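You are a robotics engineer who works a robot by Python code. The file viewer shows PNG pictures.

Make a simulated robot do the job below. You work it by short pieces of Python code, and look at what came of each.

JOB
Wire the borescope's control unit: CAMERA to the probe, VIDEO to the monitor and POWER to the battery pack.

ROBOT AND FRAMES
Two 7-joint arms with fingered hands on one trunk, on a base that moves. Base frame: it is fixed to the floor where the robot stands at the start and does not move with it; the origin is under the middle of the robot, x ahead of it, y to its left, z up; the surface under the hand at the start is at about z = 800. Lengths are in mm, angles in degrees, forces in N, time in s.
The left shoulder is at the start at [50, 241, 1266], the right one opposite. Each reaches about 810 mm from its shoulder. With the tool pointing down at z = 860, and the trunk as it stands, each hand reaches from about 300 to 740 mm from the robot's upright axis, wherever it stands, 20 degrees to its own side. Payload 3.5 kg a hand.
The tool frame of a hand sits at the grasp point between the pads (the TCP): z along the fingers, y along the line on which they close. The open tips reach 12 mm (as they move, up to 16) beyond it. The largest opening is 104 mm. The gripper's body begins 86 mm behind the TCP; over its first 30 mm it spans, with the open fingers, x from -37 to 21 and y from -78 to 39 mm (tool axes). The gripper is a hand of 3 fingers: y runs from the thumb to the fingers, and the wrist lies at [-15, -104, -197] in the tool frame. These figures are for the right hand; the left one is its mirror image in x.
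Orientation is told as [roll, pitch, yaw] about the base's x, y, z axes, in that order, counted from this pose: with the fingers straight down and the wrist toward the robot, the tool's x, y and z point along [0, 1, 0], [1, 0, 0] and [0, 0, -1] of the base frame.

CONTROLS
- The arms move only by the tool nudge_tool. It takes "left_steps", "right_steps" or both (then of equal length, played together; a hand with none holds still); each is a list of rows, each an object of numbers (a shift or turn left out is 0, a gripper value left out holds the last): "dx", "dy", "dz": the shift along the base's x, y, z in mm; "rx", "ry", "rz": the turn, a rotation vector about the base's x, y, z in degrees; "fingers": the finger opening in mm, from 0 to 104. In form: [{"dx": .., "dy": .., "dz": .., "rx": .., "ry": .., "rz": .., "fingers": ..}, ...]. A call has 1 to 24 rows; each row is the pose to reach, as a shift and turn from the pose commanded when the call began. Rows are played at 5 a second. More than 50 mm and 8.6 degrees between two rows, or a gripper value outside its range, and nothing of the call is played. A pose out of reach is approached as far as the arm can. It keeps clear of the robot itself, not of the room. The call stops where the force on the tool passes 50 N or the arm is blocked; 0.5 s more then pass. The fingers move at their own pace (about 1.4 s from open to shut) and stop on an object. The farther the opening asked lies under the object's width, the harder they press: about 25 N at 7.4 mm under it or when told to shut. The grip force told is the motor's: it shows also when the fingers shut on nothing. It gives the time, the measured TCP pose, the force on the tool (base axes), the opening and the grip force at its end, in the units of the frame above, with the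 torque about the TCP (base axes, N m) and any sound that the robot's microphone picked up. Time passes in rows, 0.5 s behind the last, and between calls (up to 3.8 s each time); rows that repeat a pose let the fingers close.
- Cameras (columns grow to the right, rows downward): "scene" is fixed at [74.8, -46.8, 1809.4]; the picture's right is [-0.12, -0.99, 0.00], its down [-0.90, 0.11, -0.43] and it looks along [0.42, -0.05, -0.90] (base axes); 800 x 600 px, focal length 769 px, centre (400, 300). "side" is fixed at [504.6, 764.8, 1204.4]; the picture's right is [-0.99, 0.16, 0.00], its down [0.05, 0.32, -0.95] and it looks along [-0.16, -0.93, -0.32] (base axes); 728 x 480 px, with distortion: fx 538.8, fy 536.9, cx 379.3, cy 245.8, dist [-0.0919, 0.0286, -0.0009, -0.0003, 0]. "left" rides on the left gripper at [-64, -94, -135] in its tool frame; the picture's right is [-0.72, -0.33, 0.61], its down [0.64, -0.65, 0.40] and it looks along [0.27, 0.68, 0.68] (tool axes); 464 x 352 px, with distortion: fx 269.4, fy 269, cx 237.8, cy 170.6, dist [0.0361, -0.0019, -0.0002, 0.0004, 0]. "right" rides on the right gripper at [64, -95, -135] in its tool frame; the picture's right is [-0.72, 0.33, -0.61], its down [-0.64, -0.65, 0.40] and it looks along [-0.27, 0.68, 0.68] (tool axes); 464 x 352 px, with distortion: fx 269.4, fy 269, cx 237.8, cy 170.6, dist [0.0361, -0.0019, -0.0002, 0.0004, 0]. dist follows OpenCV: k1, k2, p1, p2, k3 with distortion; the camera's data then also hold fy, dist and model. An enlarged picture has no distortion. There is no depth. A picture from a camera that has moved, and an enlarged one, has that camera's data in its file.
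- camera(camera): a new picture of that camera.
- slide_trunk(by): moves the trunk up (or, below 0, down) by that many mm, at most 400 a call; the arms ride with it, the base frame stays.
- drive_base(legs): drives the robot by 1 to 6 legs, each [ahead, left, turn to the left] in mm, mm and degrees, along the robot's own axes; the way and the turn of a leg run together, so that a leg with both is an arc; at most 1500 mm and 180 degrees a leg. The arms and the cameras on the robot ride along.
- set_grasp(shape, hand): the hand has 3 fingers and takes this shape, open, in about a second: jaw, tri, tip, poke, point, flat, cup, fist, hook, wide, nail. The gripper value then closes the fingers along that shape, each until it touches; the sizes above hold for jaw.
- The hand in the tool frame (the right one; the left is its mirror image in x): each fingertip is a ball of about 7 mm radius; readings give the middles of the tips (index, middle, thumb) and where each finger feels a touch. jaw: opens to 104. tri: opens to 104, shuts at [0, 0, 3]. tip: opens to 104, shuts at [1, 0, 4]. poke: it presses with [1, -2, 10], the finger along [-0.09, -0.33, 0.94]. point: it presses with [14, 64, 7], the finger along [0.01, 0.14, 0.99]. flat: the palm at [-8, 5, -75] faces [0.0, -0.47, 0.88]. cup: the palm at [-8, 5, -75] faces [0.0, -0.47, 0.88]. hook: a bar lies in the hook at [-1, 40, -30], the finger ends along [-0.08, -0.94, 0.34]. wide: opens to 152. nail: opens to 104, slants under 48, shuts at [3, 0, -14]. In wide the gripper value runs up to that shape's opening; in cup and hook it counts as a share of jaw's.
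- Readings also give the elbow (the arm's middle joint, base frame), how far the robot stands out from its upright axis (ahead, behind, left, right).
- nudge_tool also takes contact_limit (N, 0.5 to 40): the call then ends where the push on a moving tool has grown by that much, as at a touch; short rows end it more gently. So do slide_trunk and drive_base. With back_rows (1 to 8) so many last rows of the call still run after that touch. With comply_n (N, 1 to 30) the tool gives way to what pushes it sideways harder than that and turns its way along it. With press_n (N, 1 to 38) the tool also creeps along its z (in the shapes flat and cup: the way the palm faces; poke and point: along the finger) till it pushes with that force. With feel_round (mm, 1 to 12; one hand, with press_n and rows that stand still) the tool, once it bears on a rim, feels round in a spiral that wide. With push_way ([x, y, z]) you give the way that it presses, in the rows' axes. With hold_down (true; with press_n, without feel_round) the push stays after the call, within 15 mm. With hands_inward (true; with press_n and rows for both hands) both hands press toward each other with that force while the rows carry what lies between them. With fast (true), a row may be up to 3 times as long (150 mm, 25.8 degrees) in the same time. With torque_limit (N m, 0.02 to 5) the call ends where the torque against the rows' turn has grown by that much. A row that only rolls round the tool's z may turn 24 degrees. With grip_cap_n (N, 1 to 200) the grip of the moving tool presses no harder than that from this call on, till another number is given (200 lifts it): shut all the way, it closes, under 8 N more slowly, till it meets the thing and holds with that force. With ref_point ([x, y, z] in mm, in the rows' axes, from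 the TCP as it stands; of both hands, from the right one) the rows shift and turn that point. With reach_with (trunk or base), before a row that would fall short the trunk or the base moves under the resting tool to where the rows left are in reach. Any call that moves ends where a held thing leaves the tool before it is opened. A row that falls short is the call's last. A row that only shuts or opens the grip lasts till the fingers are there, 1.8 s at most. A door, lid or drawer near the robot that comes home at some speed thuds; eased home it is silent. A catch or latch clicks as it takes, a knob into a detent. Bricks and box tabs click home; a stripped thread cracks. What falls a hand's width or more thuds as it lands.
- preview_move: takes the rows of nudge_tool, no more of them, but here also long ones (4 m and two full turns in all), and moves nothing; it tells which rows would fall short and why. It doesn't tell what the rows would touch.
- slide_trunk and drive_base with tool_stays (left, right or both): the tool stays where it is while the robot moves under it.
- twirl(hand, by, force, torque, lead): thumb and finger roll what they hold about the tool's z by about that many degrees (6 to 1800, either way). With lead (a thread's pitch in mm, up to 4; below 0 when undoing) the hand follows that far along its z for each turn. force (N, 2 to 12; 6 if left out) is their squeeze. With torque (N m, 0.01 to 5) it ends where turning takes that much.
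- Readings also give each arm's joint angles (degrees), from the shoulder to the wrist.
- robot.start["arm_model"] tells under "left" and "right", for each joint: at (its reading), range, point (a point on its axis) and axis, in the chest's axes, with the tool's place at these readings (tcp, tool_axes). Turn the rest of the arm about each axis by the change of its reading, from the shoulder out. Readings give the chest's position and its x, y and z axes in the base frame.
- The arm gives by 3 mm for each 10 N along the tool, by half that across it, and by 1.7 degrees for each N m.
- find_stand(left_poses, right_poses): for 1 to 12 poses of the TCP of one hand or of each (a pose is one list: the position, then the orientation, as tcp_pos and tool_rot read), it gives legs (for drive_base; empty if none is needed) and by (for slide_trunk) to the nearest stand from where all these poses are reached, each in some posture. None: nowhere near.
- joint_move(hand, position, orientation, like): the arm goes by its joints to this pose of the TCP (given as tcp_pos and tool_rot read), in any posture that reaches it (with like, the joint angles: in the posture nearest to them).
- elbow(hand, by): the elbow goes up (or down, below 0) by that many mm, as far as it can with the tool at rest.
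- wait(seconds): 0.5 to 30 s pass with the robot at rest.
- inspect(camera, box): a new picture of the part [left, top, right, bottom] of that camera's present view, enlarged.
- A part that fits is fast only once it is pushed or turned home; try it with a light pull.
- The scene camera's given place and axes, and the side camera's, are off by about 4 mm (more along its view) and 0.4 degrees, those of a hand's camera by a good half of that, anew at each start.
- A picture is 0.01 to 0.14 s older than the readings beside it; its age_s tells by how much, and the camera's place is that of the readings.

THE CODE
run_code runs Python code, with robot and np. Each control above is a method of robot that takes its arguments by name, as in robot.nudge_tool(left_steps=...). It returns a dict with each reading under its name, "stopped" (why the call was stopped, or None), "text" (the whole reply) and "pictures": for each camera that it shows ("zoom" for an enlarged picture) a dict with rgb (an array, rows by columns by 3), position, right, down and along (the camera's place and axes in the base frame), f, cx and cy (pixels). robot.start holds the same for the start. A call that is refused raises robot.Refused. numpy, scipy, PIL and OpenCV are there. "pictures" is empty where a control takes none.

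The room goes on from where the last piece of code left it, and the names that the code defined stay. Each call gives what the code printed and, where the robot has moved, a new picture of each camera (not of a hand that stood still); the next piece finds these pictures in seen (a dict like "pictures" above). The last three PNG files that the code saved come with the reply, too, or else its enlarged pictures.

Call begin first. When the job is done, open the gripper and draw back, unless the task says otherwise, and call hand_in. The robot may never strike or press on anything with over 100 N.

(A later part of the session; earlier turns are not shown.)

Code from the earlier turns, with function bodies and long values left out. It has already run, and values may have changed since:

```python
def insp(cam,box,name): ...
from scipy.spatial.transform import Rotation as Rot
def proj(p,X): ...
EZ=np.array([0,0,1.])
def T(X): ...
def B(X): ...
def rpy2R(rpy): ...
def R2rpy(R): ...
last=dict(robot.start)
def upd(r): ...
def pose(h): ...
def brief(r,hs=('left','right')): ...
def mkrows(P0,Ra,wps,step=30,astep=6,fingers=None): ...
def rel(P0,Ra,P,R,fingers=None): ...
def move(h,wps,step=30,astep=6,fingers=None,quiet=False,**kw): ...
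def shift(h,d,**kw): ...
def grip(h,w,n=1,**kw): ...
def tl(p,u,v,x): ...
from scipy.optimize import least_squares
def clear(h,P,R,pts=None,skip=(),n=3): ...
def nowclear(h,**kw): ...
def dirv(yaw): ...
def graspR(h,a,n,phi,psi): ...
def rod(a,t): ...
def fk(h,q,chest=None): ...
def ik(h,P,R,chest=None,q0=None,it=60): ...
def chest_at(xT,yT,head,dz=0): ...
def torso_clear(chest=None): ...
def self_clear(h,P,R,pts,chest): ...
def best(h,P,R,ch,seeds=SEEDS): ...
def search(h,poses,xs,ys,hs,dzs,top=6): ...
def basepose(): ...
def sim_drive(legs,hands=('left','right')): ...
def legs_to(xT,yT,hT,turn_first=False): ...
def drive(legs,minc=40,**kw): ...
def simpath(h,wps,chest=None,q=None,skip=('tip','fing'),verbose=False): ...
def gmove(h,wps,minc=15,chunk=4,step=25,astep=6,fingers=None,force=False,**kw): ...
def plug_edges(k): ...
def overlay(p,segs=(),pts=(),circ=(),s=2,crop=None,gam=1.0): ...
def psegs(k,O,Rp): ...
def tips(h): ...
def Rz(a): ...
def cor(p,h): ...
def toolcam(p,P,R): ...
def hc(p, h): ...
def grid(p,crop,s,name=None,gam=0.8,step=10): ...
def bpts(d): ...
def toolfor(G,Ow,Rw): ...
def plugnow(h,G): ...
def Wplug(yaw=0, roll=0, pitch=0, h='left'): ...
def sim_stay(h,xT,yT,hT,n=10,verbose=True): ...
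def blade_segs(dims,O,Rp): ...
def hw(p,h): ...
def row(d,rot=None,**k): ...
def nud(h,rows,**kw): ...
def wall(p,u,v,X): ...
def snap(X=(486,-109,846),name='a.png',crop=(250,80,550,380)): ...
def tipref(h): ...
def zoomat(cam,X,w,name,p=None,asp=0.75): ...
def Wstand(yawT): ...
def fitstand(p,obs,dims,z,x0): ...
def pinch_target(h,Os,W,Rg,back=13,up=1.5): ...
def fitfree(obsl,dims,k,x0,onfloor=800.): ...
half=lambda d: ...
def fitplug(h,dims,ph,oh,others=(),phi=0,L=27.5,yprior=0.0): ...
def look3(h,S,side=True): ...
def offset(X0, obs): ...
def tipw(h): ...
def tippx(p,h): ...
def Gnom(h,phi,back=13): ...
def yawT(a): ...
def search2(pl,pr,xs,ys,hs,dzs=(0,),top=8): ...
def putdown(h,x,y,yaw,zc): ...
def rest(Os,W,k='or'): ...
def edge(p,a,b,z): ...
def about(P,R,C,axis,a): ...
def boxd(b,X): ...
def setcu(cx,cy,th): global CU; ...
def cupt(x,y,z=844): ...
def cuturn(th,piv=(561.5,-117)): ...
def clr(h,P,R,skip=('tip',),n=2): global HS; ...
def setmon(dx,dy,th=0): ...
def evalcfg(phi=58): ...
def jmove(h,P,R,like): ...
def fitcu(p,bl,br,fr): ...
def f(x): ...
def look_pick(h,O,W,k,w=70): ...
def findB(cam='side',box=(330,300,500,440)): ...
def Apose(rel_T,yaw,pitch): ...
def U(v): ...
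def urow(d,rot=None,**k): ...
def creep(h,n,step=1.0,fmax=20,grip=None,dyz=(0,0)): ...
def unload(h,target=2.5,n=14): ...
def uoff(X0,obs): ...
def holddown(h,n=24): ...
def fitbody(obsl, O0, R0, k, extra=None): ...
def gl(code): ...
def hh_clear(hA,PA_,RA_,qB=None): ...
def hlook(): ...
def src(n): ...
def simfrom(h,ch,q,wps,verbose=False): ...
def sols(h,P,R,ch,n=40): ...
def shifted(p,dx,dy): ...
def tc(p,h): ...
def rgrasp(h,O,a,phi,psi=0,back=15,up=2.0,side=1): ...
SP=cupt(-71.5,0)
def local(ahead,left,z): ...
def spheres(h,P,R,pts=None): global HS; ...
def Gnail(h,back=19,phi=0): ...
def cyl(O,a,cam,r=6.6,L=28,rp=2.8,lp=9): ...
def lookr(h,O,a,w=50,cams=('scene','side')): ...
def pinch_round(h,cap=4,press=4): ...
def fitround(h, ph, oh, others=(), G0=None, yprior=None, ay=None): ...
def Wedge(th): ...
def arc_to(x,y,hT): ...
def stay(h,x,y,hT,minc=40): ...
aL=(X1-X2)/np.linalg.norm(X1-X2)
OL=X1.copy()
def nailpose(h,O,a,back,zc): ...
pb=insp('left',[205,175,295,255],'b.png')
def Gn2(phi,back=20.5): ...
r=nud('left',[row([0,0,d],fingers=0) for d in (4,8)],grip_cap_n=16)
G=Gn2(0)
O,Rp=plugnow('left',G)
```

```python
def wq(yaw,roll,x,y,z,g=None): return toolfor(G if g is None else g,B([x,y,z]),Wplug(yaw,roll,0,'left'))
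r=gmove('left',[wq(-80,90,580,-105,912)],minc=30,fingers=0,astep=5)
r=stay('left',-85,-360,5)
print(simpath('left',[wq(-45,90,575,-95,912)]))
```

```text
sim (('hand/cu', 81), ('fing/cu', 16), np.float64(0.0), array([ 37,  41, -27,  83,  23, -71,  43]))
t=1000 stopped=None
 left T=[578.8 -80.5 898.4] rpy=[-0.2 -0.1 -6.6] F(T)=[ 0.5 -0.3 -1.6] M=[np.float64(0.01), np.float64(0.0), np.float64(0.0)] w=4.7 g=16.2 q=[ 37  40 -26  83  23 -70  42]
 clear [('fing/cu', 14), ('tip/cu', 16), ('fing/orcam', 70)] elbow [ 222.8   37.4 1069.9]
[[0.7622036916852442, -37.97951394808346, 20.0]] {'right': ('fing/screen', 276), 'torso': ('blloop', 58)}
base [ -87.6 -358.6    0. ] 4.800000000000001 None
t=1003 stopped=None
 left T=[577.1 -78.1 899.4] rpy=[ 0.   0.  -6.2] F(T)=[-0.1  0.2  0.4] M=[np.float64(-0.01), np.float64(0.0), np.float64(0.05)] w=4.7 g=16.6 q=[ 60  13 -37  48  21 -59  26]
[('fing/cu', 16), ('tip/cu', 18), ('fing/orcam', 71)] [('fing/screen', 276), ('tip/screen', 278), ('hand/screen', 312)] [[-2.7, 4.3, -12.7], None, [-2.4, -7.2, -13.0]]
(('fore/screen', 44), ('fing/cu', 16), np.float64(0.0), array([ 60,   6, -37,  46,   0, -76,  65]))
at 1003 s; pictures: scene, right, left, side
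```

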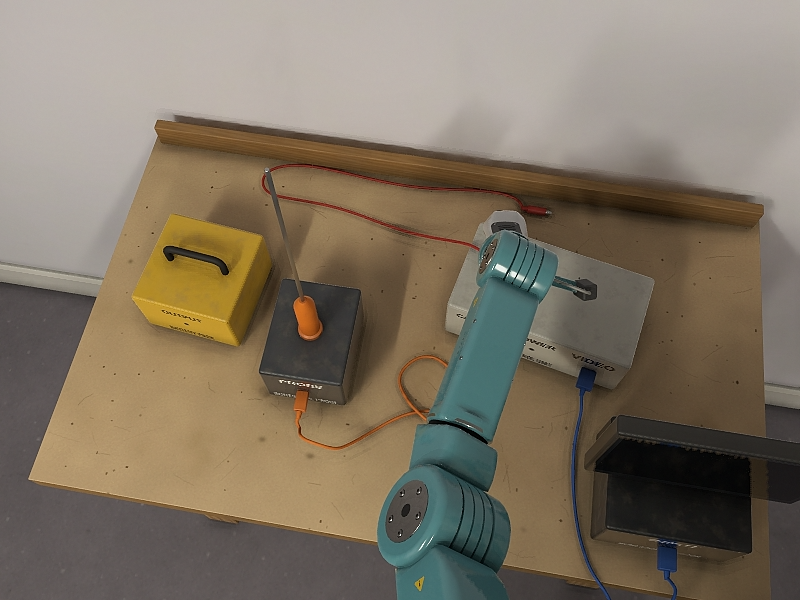

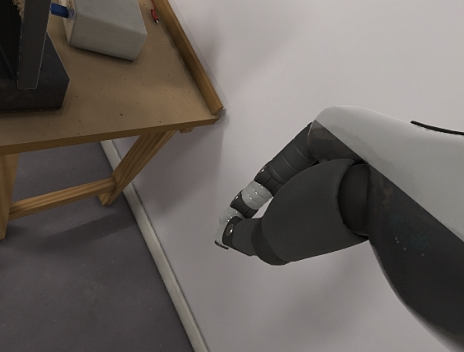

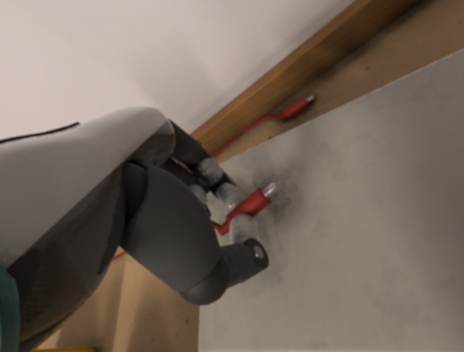

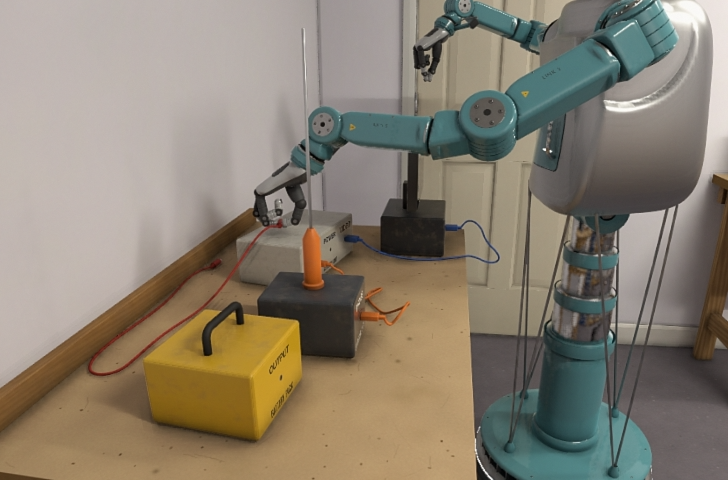

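```python
r=nud('left',[row([0,0,-1.0*i],fingers=0) for i in range(1,22)],contact_limit=2)
r=nud('left',[row([0,0,1.5],fingers=0)]*3)
P,R=pose('left'); ft=np.array(last['left_fingertips']); C=P+R@((ft[0]+ft[2])/2); print(T(C))
for a in (20,30,38):
    P2,R2=about(P,R,C,R[:,1],-a); print(a,T(R2[:,2]),clear('left',P2,R2,None,n=3),simpath('left',[(P2,R2)]))
```

```text
t=1007 stopped=stopped in row 17 (left hand): the force on the tool changed by as much as was asked; the commanded pose now lies on the row's line, as far along as the tool got
 left T=[577.4 -77.6 883.4] rpy=[ 0.   0.1 -6.2] F(T)=[0.6 0.5 1.2] M=[np.float64(-0.01), np.float64(-0.01), np.float64(-0.01)] w=4.8 g=15.8 q=[ 59  12 -37  45  21 -56  26]
   left_touch [[-3.1, 3.6, -11.9], None, [-3.3, -7.0, -13.5]]
t=1008 stopped=None
 left T=[577.8 -78.8 885. ] rpy=[ 0.   0.1 -6.2] F(T)=[ 0.6 -0.   0.2] M=[np.float64(0.03), np.float64(0.0), np.float64(0.0)] w=4.8 g=16.2 q=[ 59  12 -37  45  21 -56  26]
   left_mean force [0.3 0.2 0.1]
   left_touch [[-3.1, 3.1, -11.6], None, [-3.2, -6.7, -14.6]]
[576.7 -82.8 899.4]
20 [ 0.1 -0.3 -0.9] [('fing/cu', 1), ('tip/cu', 3), ('fing/orcam', 59)] (('hand/cu', 61), ('fing/cu', 1), np.float64(0.0), array([ 56,  15, -27,  43,  41, -49,  15]))
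30 [ 0.1 -0.5 -0.9] [('fing/cu', 1), ('tip/cu', 2), ('hand/cu', 54)] (('hand/cu', 54), ('fing/cu', 1), np.float64(0.0), array([ 56,  15, -22,  38,  53, -46,   5]))
38 [ 0.1 -0.6 -0.8] [('fing/cu', 0), ('tip/cu', 2), ('hand/cu', 48)] (('hand/cu', 48), ('fing/cu', 0), np.float64(0.1), array([ 57,  14, -16,  31,  63, -46,  -5]))
at 1008 s; pictures: scene, left, side
```

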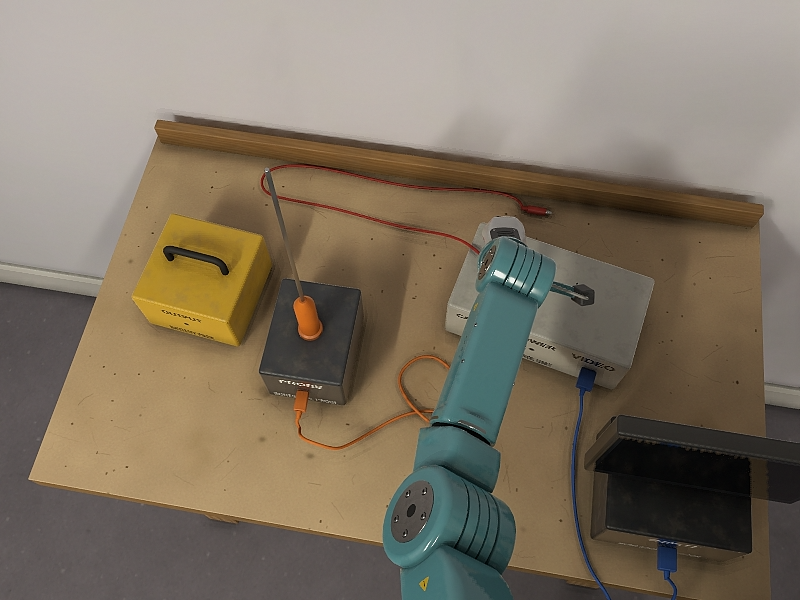

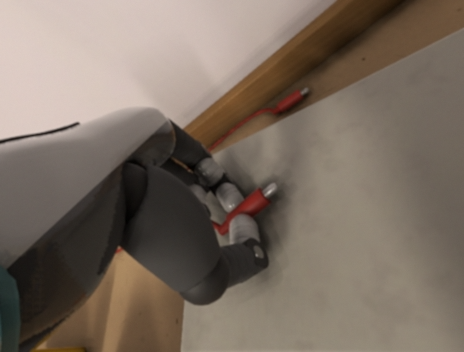

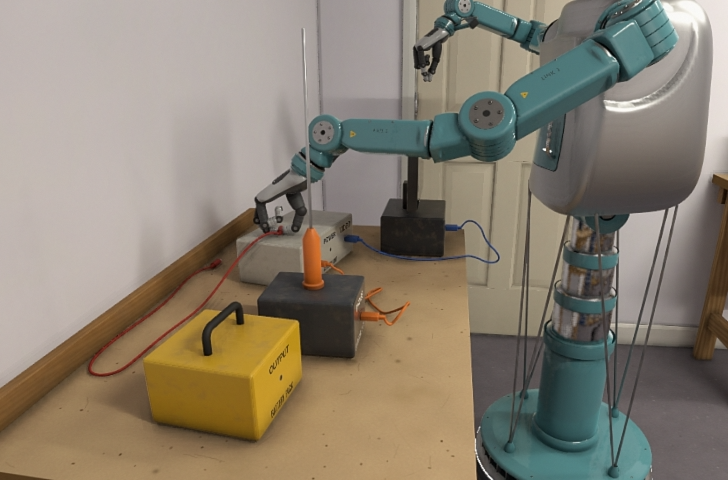

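```python
r=grip('left',0,4,grip_cap_n=4); print(r['left_gripper_force'],r['left_width'],r['left_fingertips'],r['left_touch'])
P,R=pose('left'); rows=[]
for a in np.arange(2.5,41,2.5):
    P2,R2=about(P,R,C,R[:,1],-a); rows.append(rel(P,R,P2+EZ*min(1.5,a/15),R2,0))
r=nud('left',rows,contact_limit=3.5)
print(last['left_fingertips'],[T(c) for c,_ in tips('left')])
pb=insp('left',[205,175,295,255],'b.png'); grid(pb,(0,0,464,354),2,'b.png',gam=0.7)
pc=zoomat('side',C,50,'c.png'); pa=zoomat('scene',C,60,'a.png')
```

```text
4.2 5.4 [[-4.3, 8.2, -13.4], [8.8, -3.3, -58.4], [-1.5, -14.0, -14.2]] [[-1.9, 3.2, -12.0], None, [-2.4, -8.0, -13.8]]
t=1012 stopped=None
 left T=[579.6 -88.7 887.1] rpy=[-40.   -0.2  -5.8] F(T)=[ 0.7  0.3 -0.7] M=[np.float64(0.04), np.float64(0.01), np.float64(-0.03)] w=5.5 g=4.3 q=[ 56  14 -14  31  64 -46  -6]
   left_touch [[-2.7, 4.2, -14.1], None, [-2.8, -8.1, -13.4]]
[[-2.8, 8.1, -12.7], [8.8, -2.7, -55.6], [-3.0, -12.6, -13.5]] [array([586.4, -81.3, 898.7]), array([568.9, -47.5, 924. ]), array([566. , -84.8, 899.3])]
at 1012 s; pictures: scene, left, side, b.png, c.png, a.png
```

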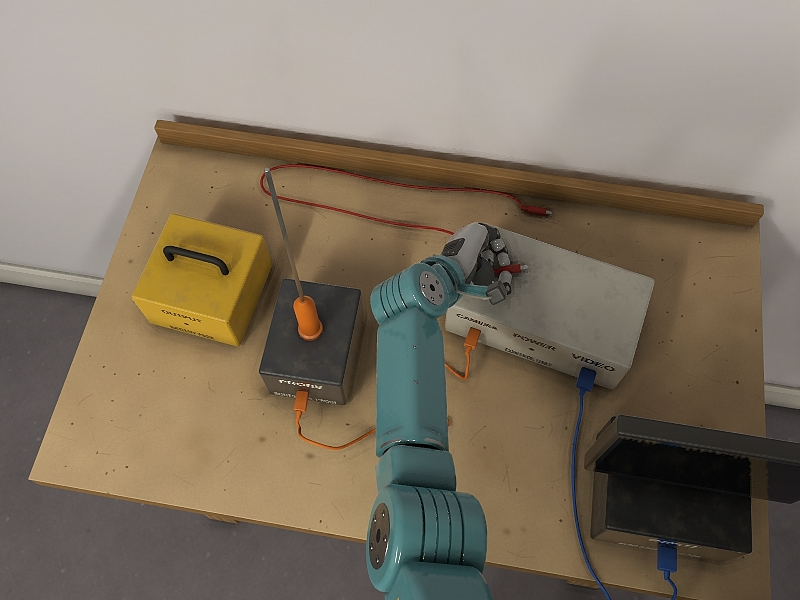

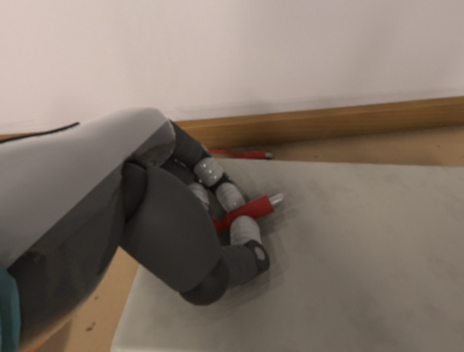

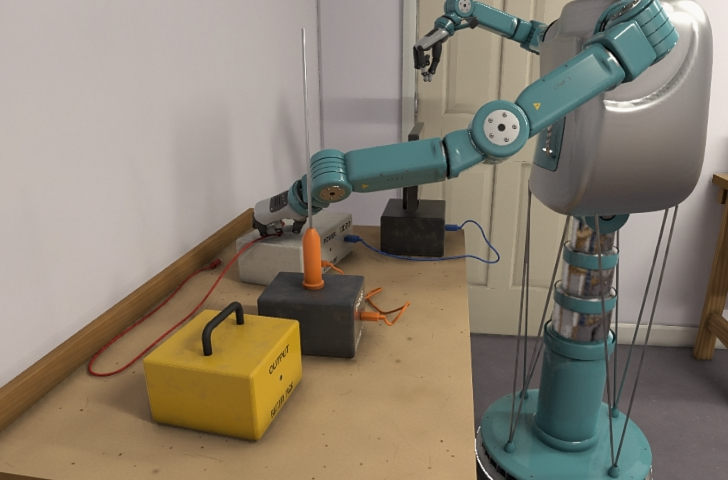

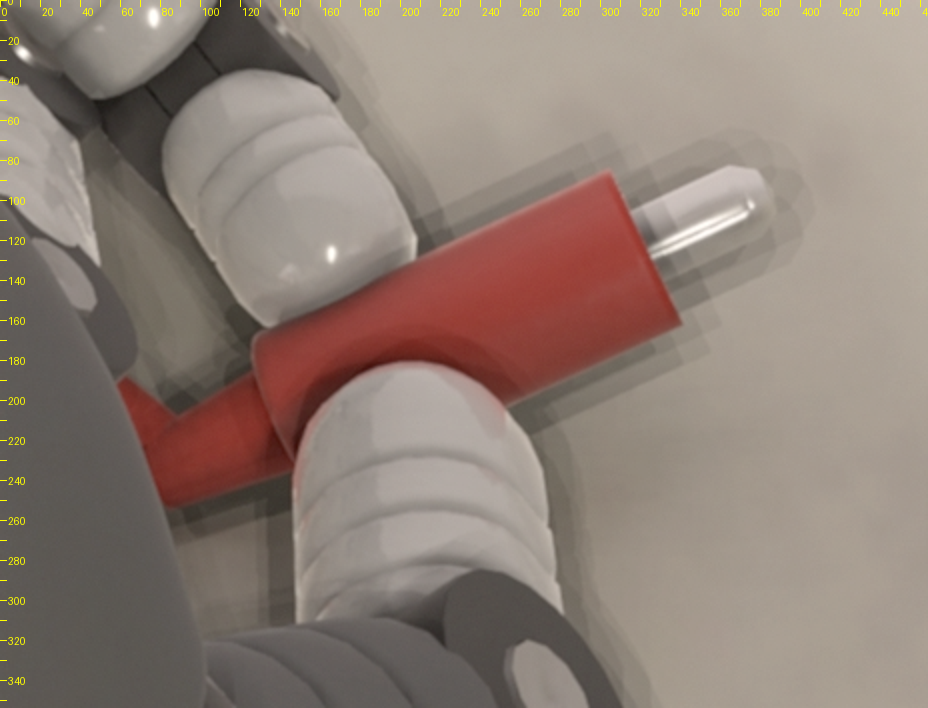

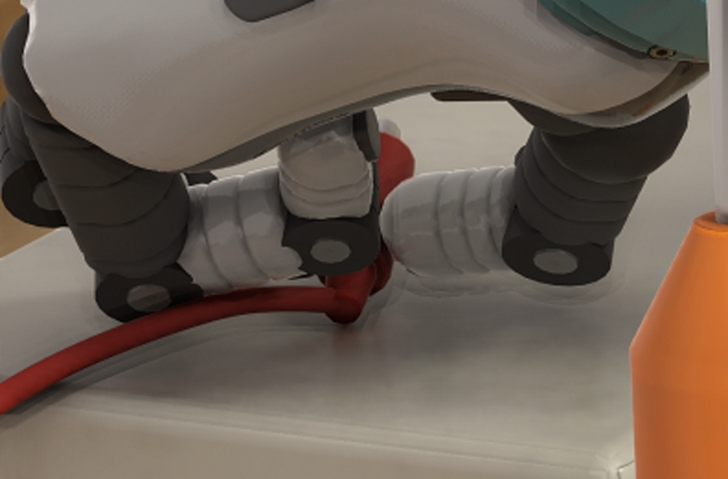

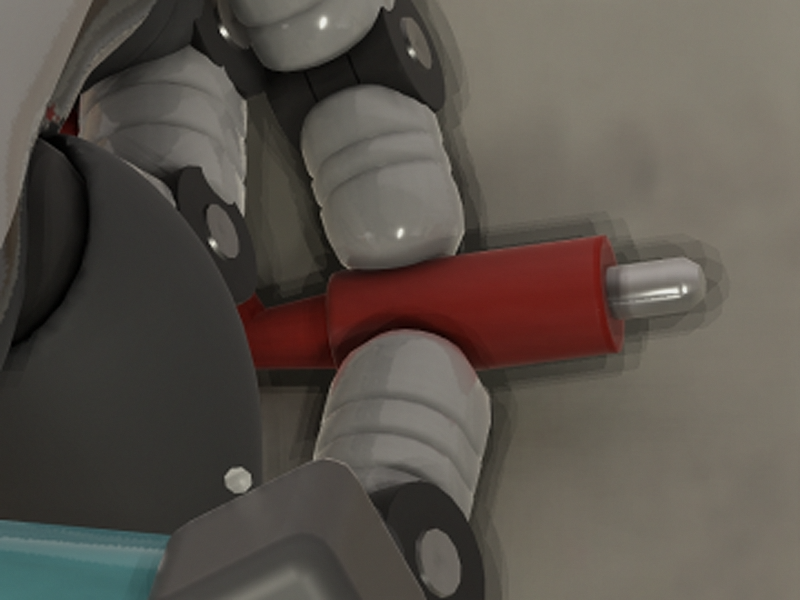

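```python
r=nud('left',[row([0,0,d],fingers=0) for d in (3,6,8)])
for cap in (8,12,16,20):
    r=grip('left',0,4,grip_cap_n=cap); print(cap,r['stopped'],r['left_width'],r['left_gripper_force'],r['left_fingertips'],r.get('left_touch'))
    if r['stopped']: break
r=upd(robot.wait(seconds=1))
pb=insp('left',[225,175,305,245],'b.png'); grid(pb,(0,0,464,354),2,'b.png',gam=0.7)
pa=zoomat('scene',C+B([2,-10,12]),50,'a.png'); grid(pa,(0,0,800,600),1,'a.png',gam=0.7,step=50)
```

```text
t=1014 stopped=None
 left T=[579.2 -87.  896.4] rpy=[-39.9   0.   -6.2] F(T)=[-0.1  0.3  0.7] M=[np.float64(-0.01), np.float64(0.01), np.float64(-0.03)] w=5.5 g=3.8 q=[ 56  14 -14  34  63 -47  -4]
   left_touch [[-2.6, 3.1, -12.7], None, [-2.9, -7.0, -13.0]]
8 None 5.1 8.2 [[-2.8, 8.1, -12.7], [9.3, -3.2, -57.6], [-2.8, -13.4, -14.8]] [[-1.3, 4.7, -11.9], None, [-3.1, -6.8, -12.9]]
12 None 4.9 11.7 [[-3.8, 7.7, -13.6], [9.3, -3.5, -58.8], [-3.0, -12.0, -14.7]] [[-3.3, 3.6, -12.1], None, [-3.8, -7.1, -12.1]]
16 None 4.8 15.8 [[-3.8, 7.7, -13.6], [9.3, -3.5, -58.8], [-3.0, -12.0, -14.7]] [[-3.5, 3.2, -12.3], None, [-4.0, -7.1, -12.7]]
20 None 4.1 19.7 [[-3.8, 7.7, -13.6], [9.3, -3.5, -58.8], [-3.0, -12.0, -14.7]] [[-2.1, 4.0, -11.8], None, [-4.0, -6.8, -12.5]]
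at 1018 s; pictures: scene, left, side, b.png, a.png
```

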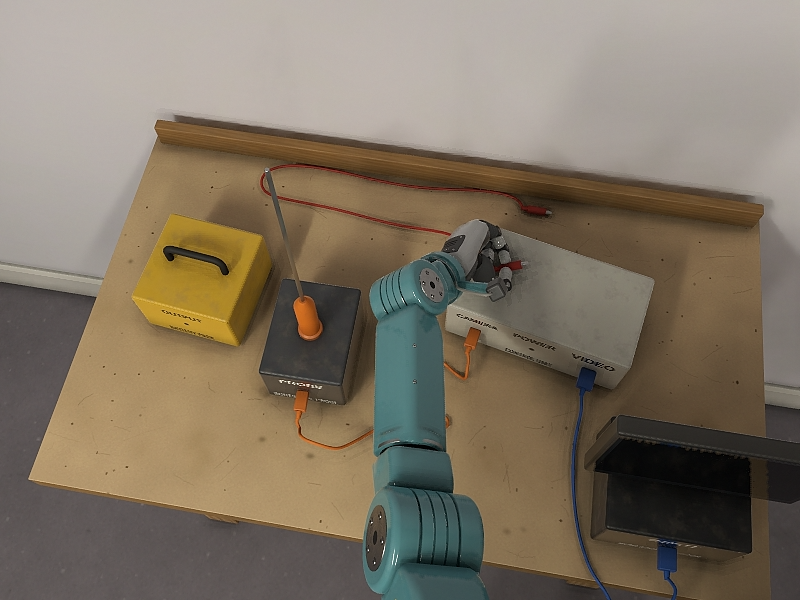

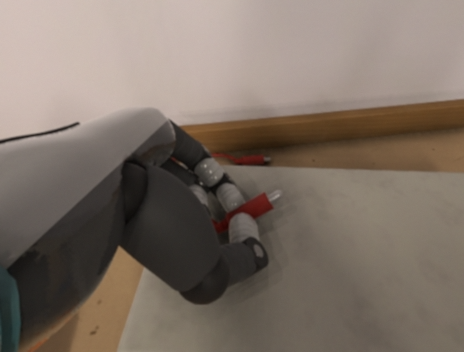

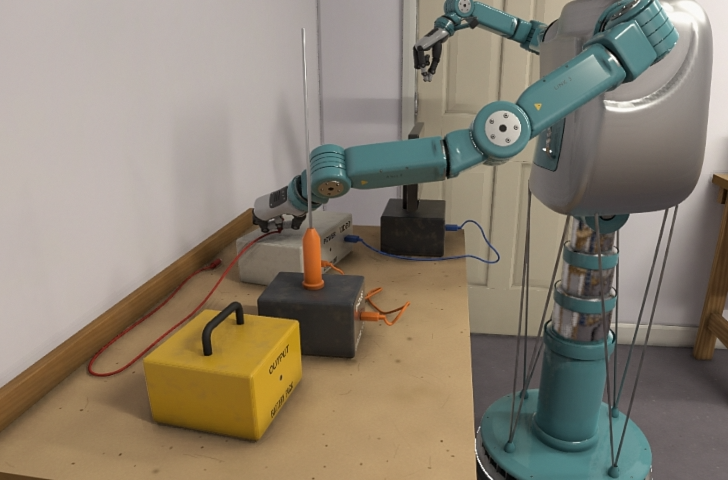

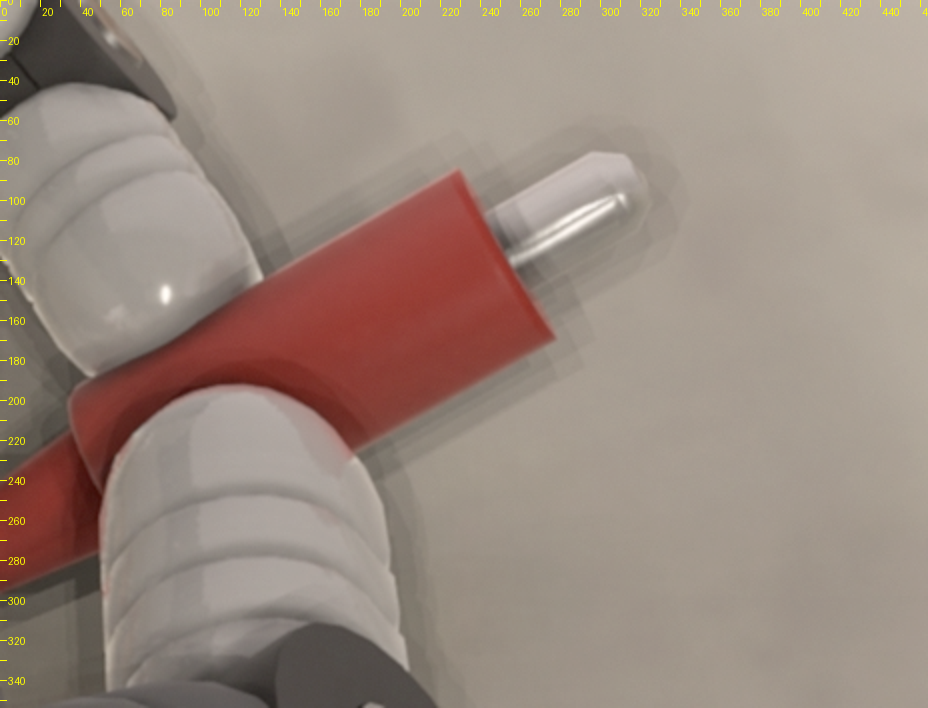

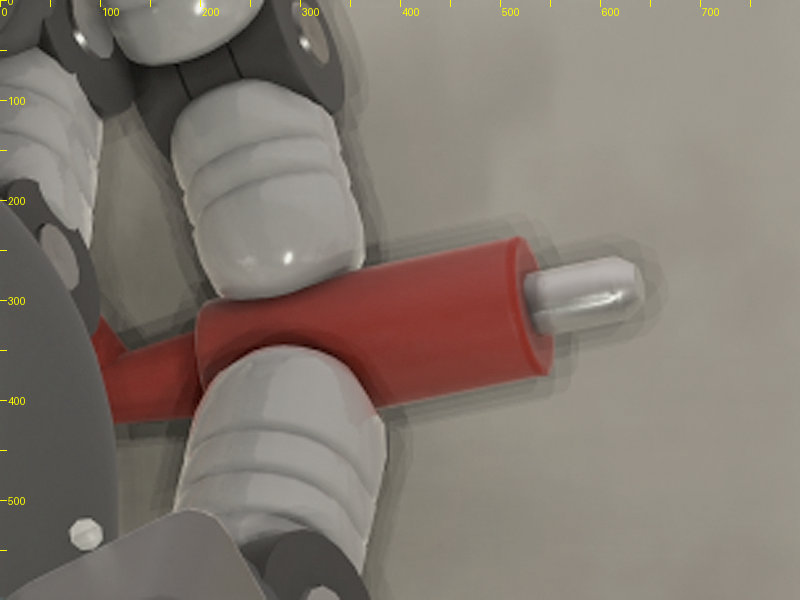

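```python
RB=5.9
def fitcyl(h,views,G0,yw=2.5):
    # views: [(picture in tool axes, dict(sil=[px], rim=[px], back=[px], pts={s:px}))]; first is the hand's own camera
    O0,a0=G0[0],G0[1][:,0]; ft=np.array(last[h+'_fingertips']); mid=(ft[0]+ft[2])/2
    u0=np.cross(a0,[0,1,0]); u0/=np.linalg.norm(u0); v0=np.cross(u0,a0); th=np.linspace(0,2*np.pi,241)
    def dec(x): a=a0+x[3]*u0/50+x[4]*v0/50; return O0+x[:3],a/np.linalg.norm(a)
    def pj(p,X):
        d=X-p['position']; z=d@p['along']; return np.stack([p['cx']+p['f']*(d@p['right'])/z,p['cy']+p['f']*(d@p['down'])/z],-1)
    def dpoly(Q,q):
        A,Bq=Q[:-1],Q[1:]; t=np.clip(((q-A)*(Bq-A)).sum(1)/((Bq-A)**2).sum(1),0,1); return np.linalg.norm(A+t[:,None]*(Bq-A)-q,axis=1).min()
    def f(x):
        O,a=dec(x); u=np.cross(a,[0,1,0]); u/=np.linalg.norm(u); v=np.cross(u,a); e=[]
        for i,(p,o) in enumerate(views):
            sc=p['f']/((O-p['position'])@p['along']); sh=x[5+2*(i-1):7+2*(i-1)]*sc if i else np.zeros(2)
            for q in o.get('sil',[]):
                q=np.array(q)-sh; d=p['along']+p['right']*(q[0]-p['cx'])/p['f']+p['down']*(q[1]-p['cy'])/p['f']; n=np.cross(d,a); n/=np.linalg.norm(n)
                e.append((abs(n@(O-p['position']))-RB)*8)
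            for k,s in (('rim',0),('back',-27.4)):
                Q=pj(p,O+s*a+RB*(np.cos(th)[:,None]*u+np.sin(th)[:,None]*v))
                for q in o.get(k,[]): e.append(dpoly(Q,np.array(q)-sh)/sc*8)
            for s,q in o.get('pts',{}).items(): e+=list((pj(p,O+s*a)+sh-q)/sc*5)
            if i: e+=list(sh/sc*0.3)
        C=O+((mid-O)@a)*a; e.append((C[1]-mid[1])*yw)
        return np.array(e)
    s=least_squares(f,np.zeros(5+2*(len(views)-1)),diff_step=None,x_scale=1.0); O,a=dec(s.x); sx=-1 if h=='left' else 1
    C=O+((mid-O)@a)*a; u=np.cross(a,[0,1,0])*sx; u/=np.linalg.norm(u)
    print('O',O,'a',a*100,'phi %.1f'%np.degrees(np.arctan2(a[2],sx*a[0])),'back %.1f'%((O-mid)@a),'outward %.1f'%((C-mid)@u),'shifts',s.x[5:],'res mm %.2f'%(np.abs(s.fun).max()/8))
    n=np.array([0,1.,0]); n-=a*(n@a); n/=np.linalg.norm(n)
    return O,np.stack([a,n,np.cross(a,n)],1)
Pn,Rn=pose('left'); qh=hc(pb,'left'); qs=toolcam(pa,Pn,Rn)
G=fitcyl('left',[(qh,dict(sil=[(229,85),(133,139),(50,188),(277,169),(176,226)],rim=[(254,127),(250,129)],pts={0:(253.5,127)})),(qs,dict(sil=[(516,238),(360,269),(545,374),(380,407)],rim=[(540,272),(553,340),(513,300)],back=[(196,335)],pts={0:(532,306)}))],Gn2(20))
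overlay(qh,cyl(G[0],G[1][:,0],qh),gam=0.7).save('b.png')
d=np.array((532,306))-proj(qs,G[0]); overlay(shifted(qs,*d),cyl(G[0],G[1][:,0],qs),s=1,gam=0.7).save('a.png')
```

```text
O [-21.9  -1.8  -5.2] a [-96.7  -1.3  25.5] phi 14.8 back 20.2 outward 3.9 shifts [0.9 2.7] res mm 0.27
at 1018 s; pictures: b.png, a.png
```

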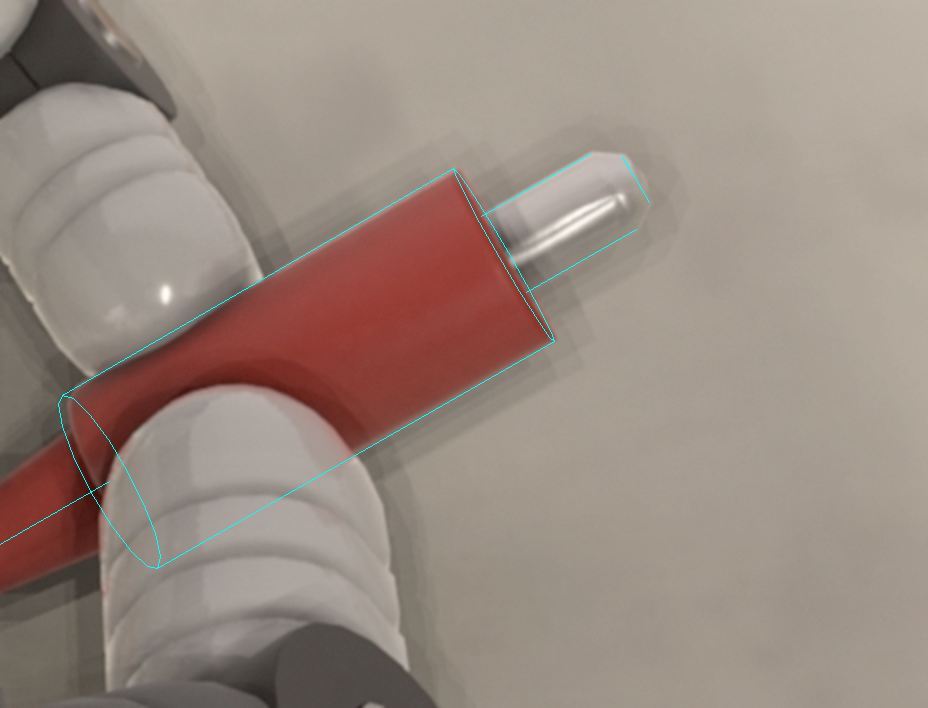

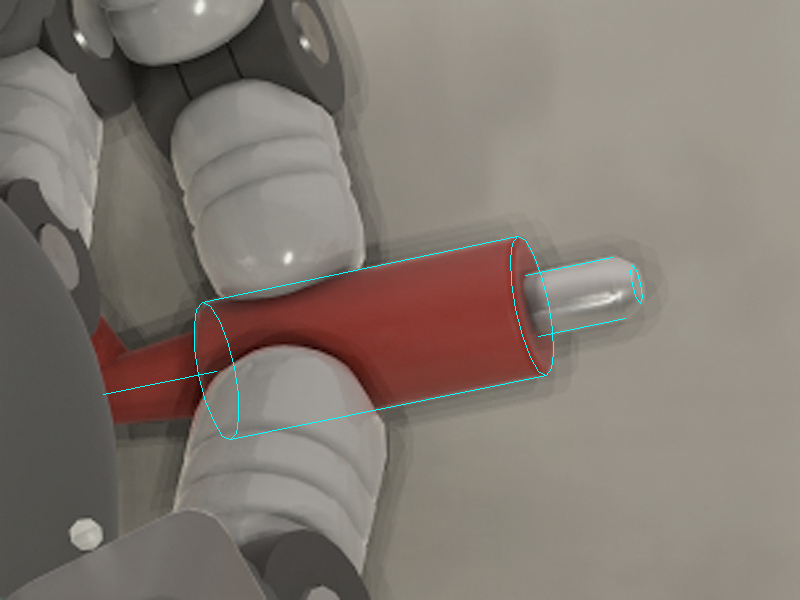

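```python
GRD=G
r=grip('left',0,2,grip_cap_n=16)
r=gmove('left',[wq(-70,75,565,-100,922),wq(-50,62,550,-95,928)],minc=30,fingers=0,astep=5)
ch,q=sim_stay('left',-65,-375,20,n=3)
TH=CU[2]
def wS(S,back,dz=0,roll=58,dy=0): 
    X=np.array(S)+Rz(TH)@np.array([-back,dy,dz]); return wq(TH,roll,*X)
q1=simfrom('left',ch,q,[wS(SP,20,85),wS(SP,32,60),wS(SP,30,5),wS(SP,16)],verbose=True)
```

```text
sim (('hand/cu', 63), ('fing/cu', 14), np.float64(0.3), array([ 65,  13, -29,  40,  33, -79,  51]))
t=1022 stopped=None
 left T=[533.2 -82.3 917.6] rpy=[-14.1  27.9  24.5] F(T)=[-0.2 -0.8 -0.5] M=[np.float64(0.0), np.float64(0.01), np.float64(0.01)] w=4.5 g=16.0 q=[ 65  12 -28  40  32 -80  52]
 clear [('fing/cu', 19), ('tip/cu', 29), ('fing/orcam', 74)] elbow [ 210.9  -37.6 1134. ]
[ 73   4 -30  22  32 -73  46] 0 [('hand/cu', 86)] [ 212.   -63.9 1170.4] (66.69453734136079, 'blloop')
[ 73   0 -36  24  34 -72  47] 12 [('hand/cu', 88)] [ 195.8  -64.3 1167.2] (62.67694662833256, 'blloop')
[ 73  -3 -42  24  38 -71  48] 25 [('hand/cu', 88)] [ 181.3  -68.4 1168.4] (59.30366396856169, 'blloop')
[500.7 -90.6 917.6] [ 69   0 -43  36  36 -76  57] 0 ('hand/cu', 87) ('fing/cu', 20) [ 169.4  -54.6 1146. ]
[493.4 -96.3 917.9] [ 66   2 -43  44  34 -80  65] 0 ('hand/cu', 87) ('fing/cu', 20) [ 160.5  -47.4 1131.6]
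[ 486.1 -102.1  918.1] [ 63   3 -42  50  33 -83  72] 0 ('hand/cu', 87) ('fing/cu', 19) [ 152.8  -42.9 1119.9]
[ 478.8 -107.8  918.3] [ 61   4 -42  55  32 -86  79] 0 ('hand/cu', 89) ('fing/cu', 20) [ 146.   -40.4 1109.7]
[ 471.5 -113.5  918.5] [ 59   5 -42  60  30 -88  85] 0 ('fore/screen', 87) ('fing/cu', 22) [ 139.7  -39.2 1100.6]
[ 464.2 -119.3  918.7] [ 57   5 -41  64  29 -91  91] 0 ('wrist/screen', 80) ('fing/cu', 27) [ 133.9  -39.3 1092.1]
[ 456.9 -125.   919. ] [ 55   5 -41  67  28 -93  97] 0 ('wrist/screen', 70) ('fing/cu', 33) [ 128.4  -40.4 1084.2]
[ 449.6 -130.8  919.2] [ 53   5 -40  71  26 -96 103] 0 ('wrist/screen', 61) ('fing/cu', 40) [ 123.3  -42.5 1076.8]
[ 443.8 -129.5  906.7] [ 52   6 -40  72  26 -95 103] 0 ('wrist/screen', 54) ('fing/cu', 40) [ 116.4  -40.8 1069.5]
[ 437.9 -128.3  894.2] [ 50   6 -41  72  26 -94 103] 0 ('wrist/screen', 48) ('fing/cu', 44) [ 109.6  -39.3 1062.7]
[ 438.5 -128.4  875.9] [ 49   6 -41  70  25 -90 103] 0 ('wrist/screen', 43) ('fing/orcam', 37) [ 107.5  -42.5 1059.1]
[ 439.2 -128.5  857.5] [ 48   6 -42  67  24 -87 102] 0 ('wrist/screen', 42) ('fing/orcam', 25) [ 106.   -46.2 1056. ]
[ 439.8 -128.7  839.2] [ 48   5 -42  64  24 -84 101] 0 ('wrist/screen', 42) ('fing/orcam', 19) [ 105.3  -50.4 1053.6]
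[ 453.5 -131.6  834.2] [ 50   2 -42  57  24 -81 100] 0 ('hand/cu', 40) ('fing/orcam', 11) [ 118.   -60.6 1063.1]
('hand/cu', 40) ('fing/orcam', 11) 0.2 [ 50   2 -42  57  24 -81 100]
at 1023 s; pictures: scene, left, side
```

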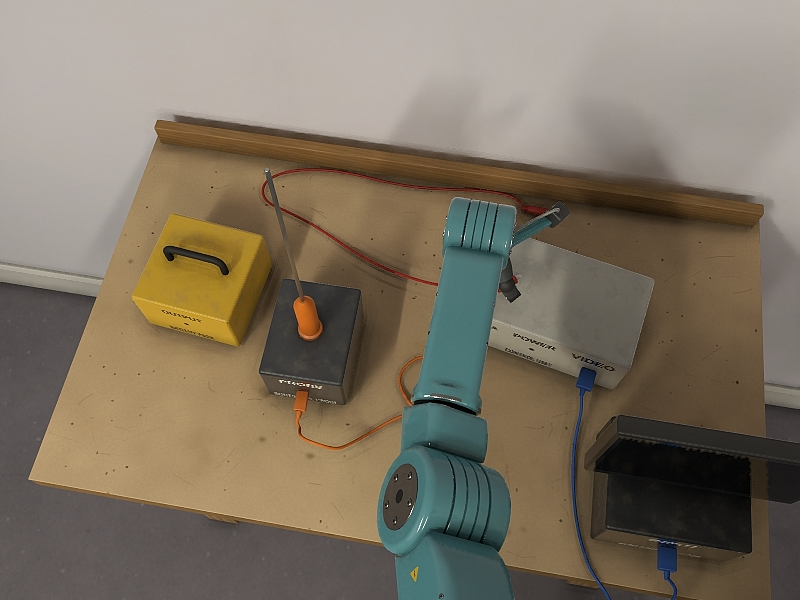

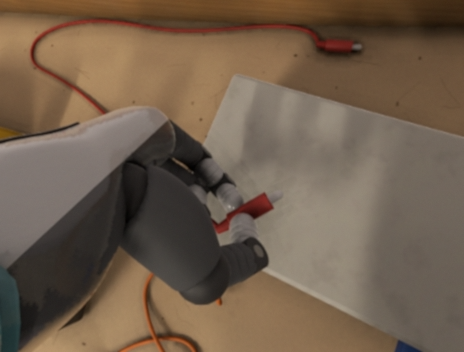

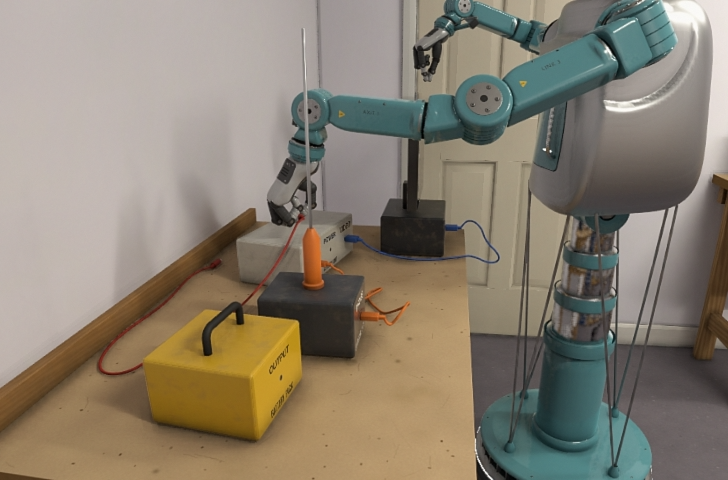

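```python
r=gmove('left',[wS(SP,20,85)],minc=30,fingers=0,astep=5,step=15)
ch,q=sim_stay('left',-60,-355,18,n=3)
r=stay('left',-60,-355,18)
print(simpath('left',[wS(SP,32,60),wS(SP,30,5),wS(SP,16)]))
```

```text
sim (('wrist/screen', 61), ('fing/cu', 19), np.float64(0.0), array([  42,   14,  -23,   86,   20, -104,  104]))
t=1025 stopped=None
 left T=[ 451.6 -131.8  918.8] rpy=[-14.6  32.3  62.3] F(T)=[ 0.8  0.7 -0.3] M=[np.float64(0.02), np.float64(0.0), np.float64(0.03)] w=3.5 g=16.4 q=[  42   14  -24   86   21 -104  104]
 clear [('fing/cu', 38), ('tip/cu', 47), ('wrist/screen', 61)] elbow [ 139.2  -30.1 1039.1]
[  45   10  -27   82   20 -102  103] 0 [('wrist/screen', 61)] [ 133.7  -37.1 1047.4] (65.54182957780685, 'blloop')
[  47    6  -31   79   19 -101  102] 0 [('wrist/screen', 61)] [ 131.   -41.  1052.4] (60.33903743137728, 'blloop')
[  48    2  -33   75   19 -100  102] 0 [('wrist/screen', 61)] [ 128.3  -45.4 1058. ] (52.11477648108263, 'blloop')
[[27.82511733976, -1.8586635300826095, 13.2]] {'right': ('tip/screen', 200), 'torso': ('blloop', 50)}
base [ -55.1 -354.4    0. ] 18.400000000000002 None
t=1028 stopped=None
 left T=[ 451.8 -130.5  919.9] rpy=[-14.3  32.1  62.7] F(T)=[0.7 0.  0.7] M=[np.float64(-0.01), np.float64(0.02), np.float64(0.01)] w=3.5 g=16.1 q=[  48    2  -34   77   19 -101  102]
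[('fing/cu', 39), ('tip/cu', 48), ('wrist/screen', 63)] [('tip/screen', 199), ('fing/screen', 201), ('hand/screen', 245)] [[-7.7, 3.8, -10.2], None, [-6.2, -8.0, -9.1]]
(('hand/cu', 40), ('fing/orcam', 11), np.float64(0.3), array([ 44,   1, -36,  64,  16, -85, 100]))
at 1028 s; pictures: scene, right, left, side
```

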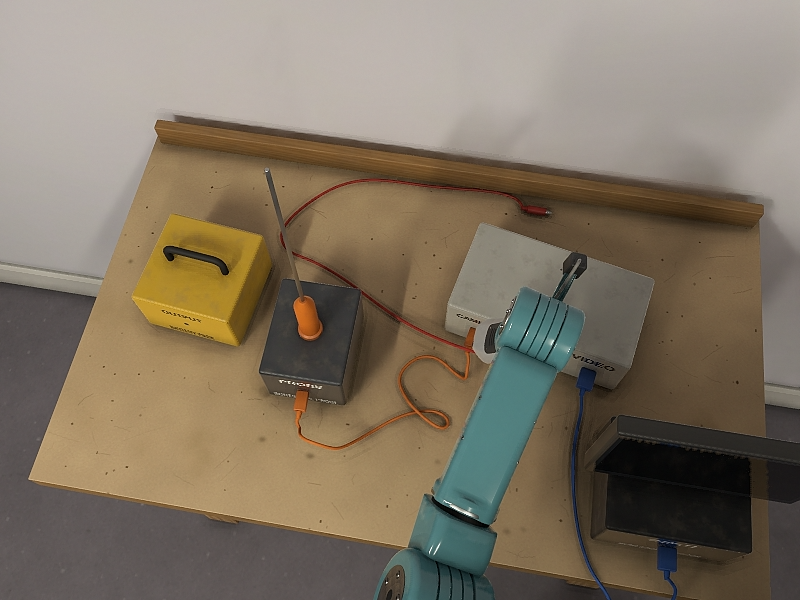

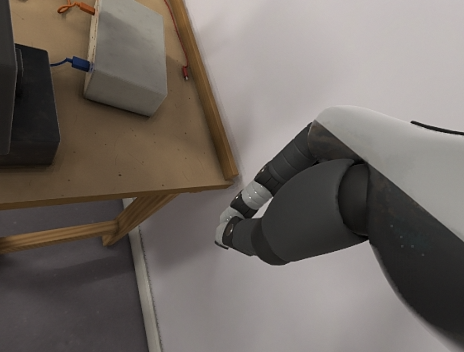

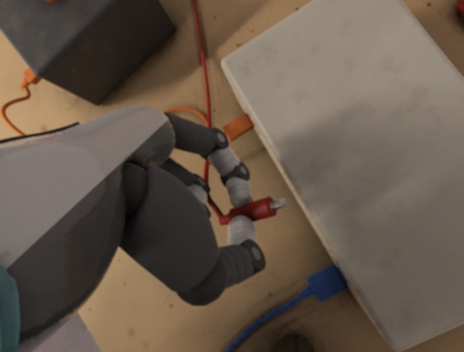

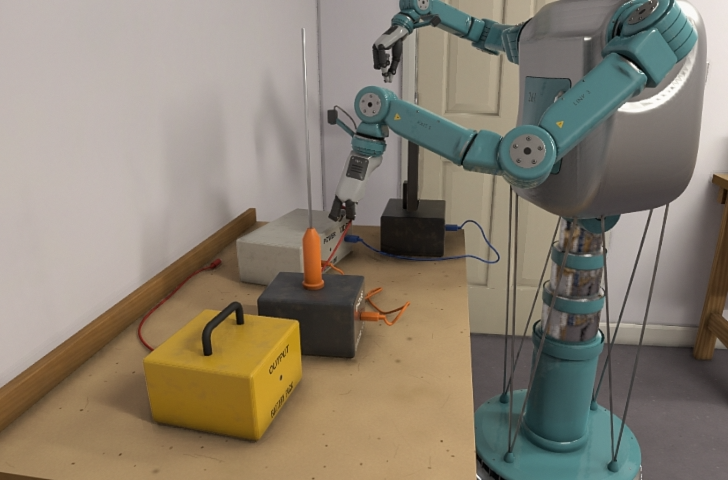

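```python
print(last['left_fingertips'],last['left_touch'])
pb=insp('left',[210,165,310,255],'b.png'); qh=hc(pb,'left'); overlay(qh,cyl(G[0],G[1][:,0],qh),circ=[(np.array(t),7) for t in last['left_fingertips']],gam=0.7).save('b.png')
O,Rp=plugnow('left',G); pc=zoomat('side',O-15*Rp[:,0],40,'c.png'); overlay(pc,cyl(O,Rp[:,0],pc),circ=tips('left'),s=1,gam=0.7).save('c.png')
```

```text
[[-8.6, 7.3, -13.5], [9.3, -3.5, -58.8], [-2.9, -11.6, -14.3]] [[-7.7, 3.8, -10.2], None, [-6.2, -8.0, -9.1]]
at 1028 s; pictures: b.png, c.png
```

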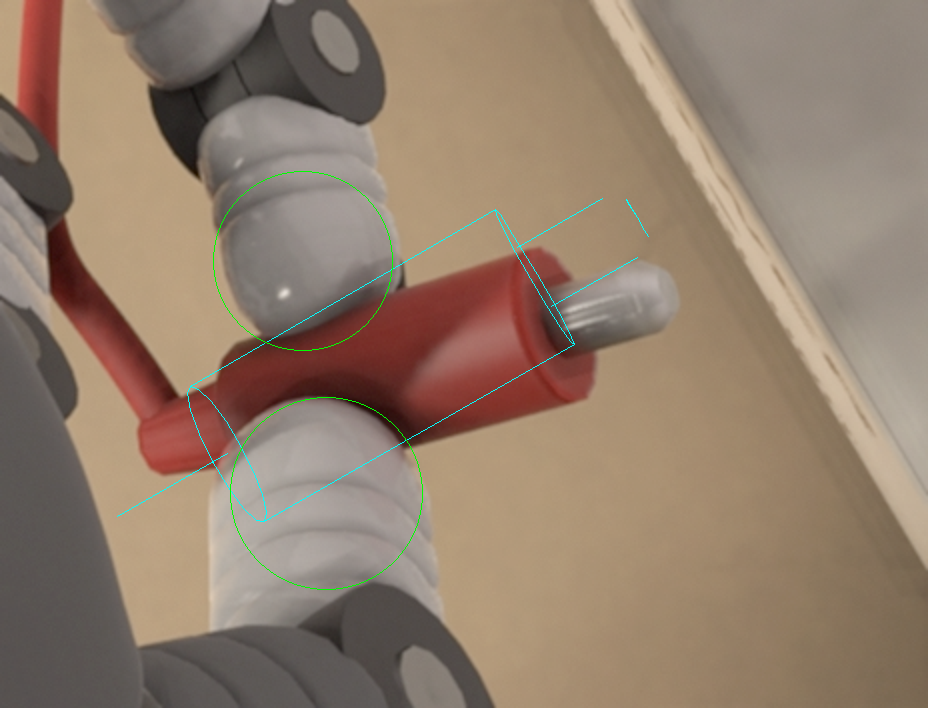

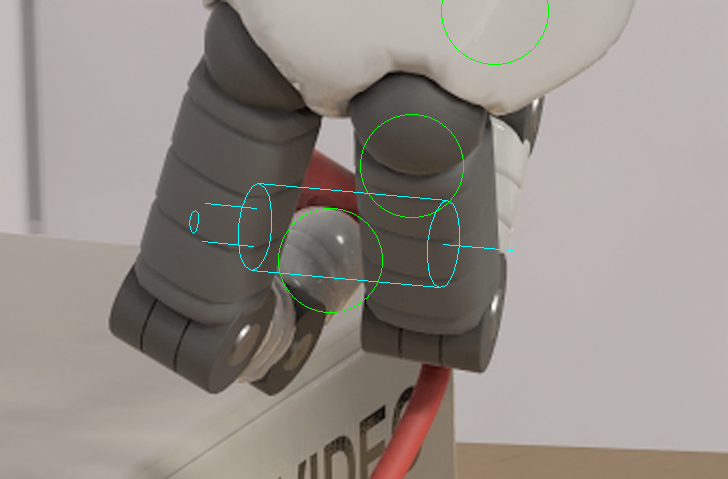

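```python
hf=lambda L:[(u/2,v/2) for u,v in L]
Gx=fitcyl('left',[(qh,dict(sil=hf([(530,249),(405,292),(240,343),(580,400),(420,443)]),rim=hf([(516,310),(537,248),(572,280),(594,360),(586,398),(545,380)]),back=hf([(219,385)]),pts={0:(556/2,324/2)}))],(G[0]+np.array([0,-6,0]),Rot.from_euler('z',20,degrees=True).as_matrix()@Gn2(0)[1]))
overlay(qh,cyl(Gx[0],Gx[1][:,0],qh),gam=0.7).save('a.png')
P,R=pose('left')
r=gmove('left',[(P+B(Rz(TH)@np.array([75,15,-3])),None)],minc=30,fingers=0,step=12)
print(last['left_fingertips'],last['left_touch'])
pb=insp('left',[210,165,310,255],'b.png'); qh=hc(pb,'left'); overlay(qh,cyl(Gx[0],Gx[1][:,0],qh),gam=0.7).save('b.png')
```

```text
O [-22.   -7.4  -6.6] a [-92.2 -38.7   1.9] phi 1.2 back 17.2 outward 6.9 shifts [] res mm 0.45
sim (('fore/screen', 66), ('fing/cu', 16), np.float64(0.2), array([ 65,  -8, -33,  38,  19, -83,  96]))
t=1030 stopped=None
 left T=[ 528.  -132.   917.3] rpy=[-14.3  32.2  62.6] F(T)=[0.2 0.7 0.5] M=[np.float64(-0.02), np.float64(0.01), np.float64(0.0)] w=3.5 g=16.4 q=[ 66  -6 -41  39  27 -83  99]
 clear [('fing/cu', 16), ('tip/cu', 28), ('fing/orcam', 67)] elbow [ 192.   -71.4 1134.5]
[[-8.6, 7.3, -13.5], [9.3, -3.5, -58.8], [-2.9, -11.6, -14.3]] [[-7.1, 4.1, -9.6], None, [-5.2, -7.3, -9.0]]
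at 1030 s; pictures: scene, left, side, a.png, b.png
```

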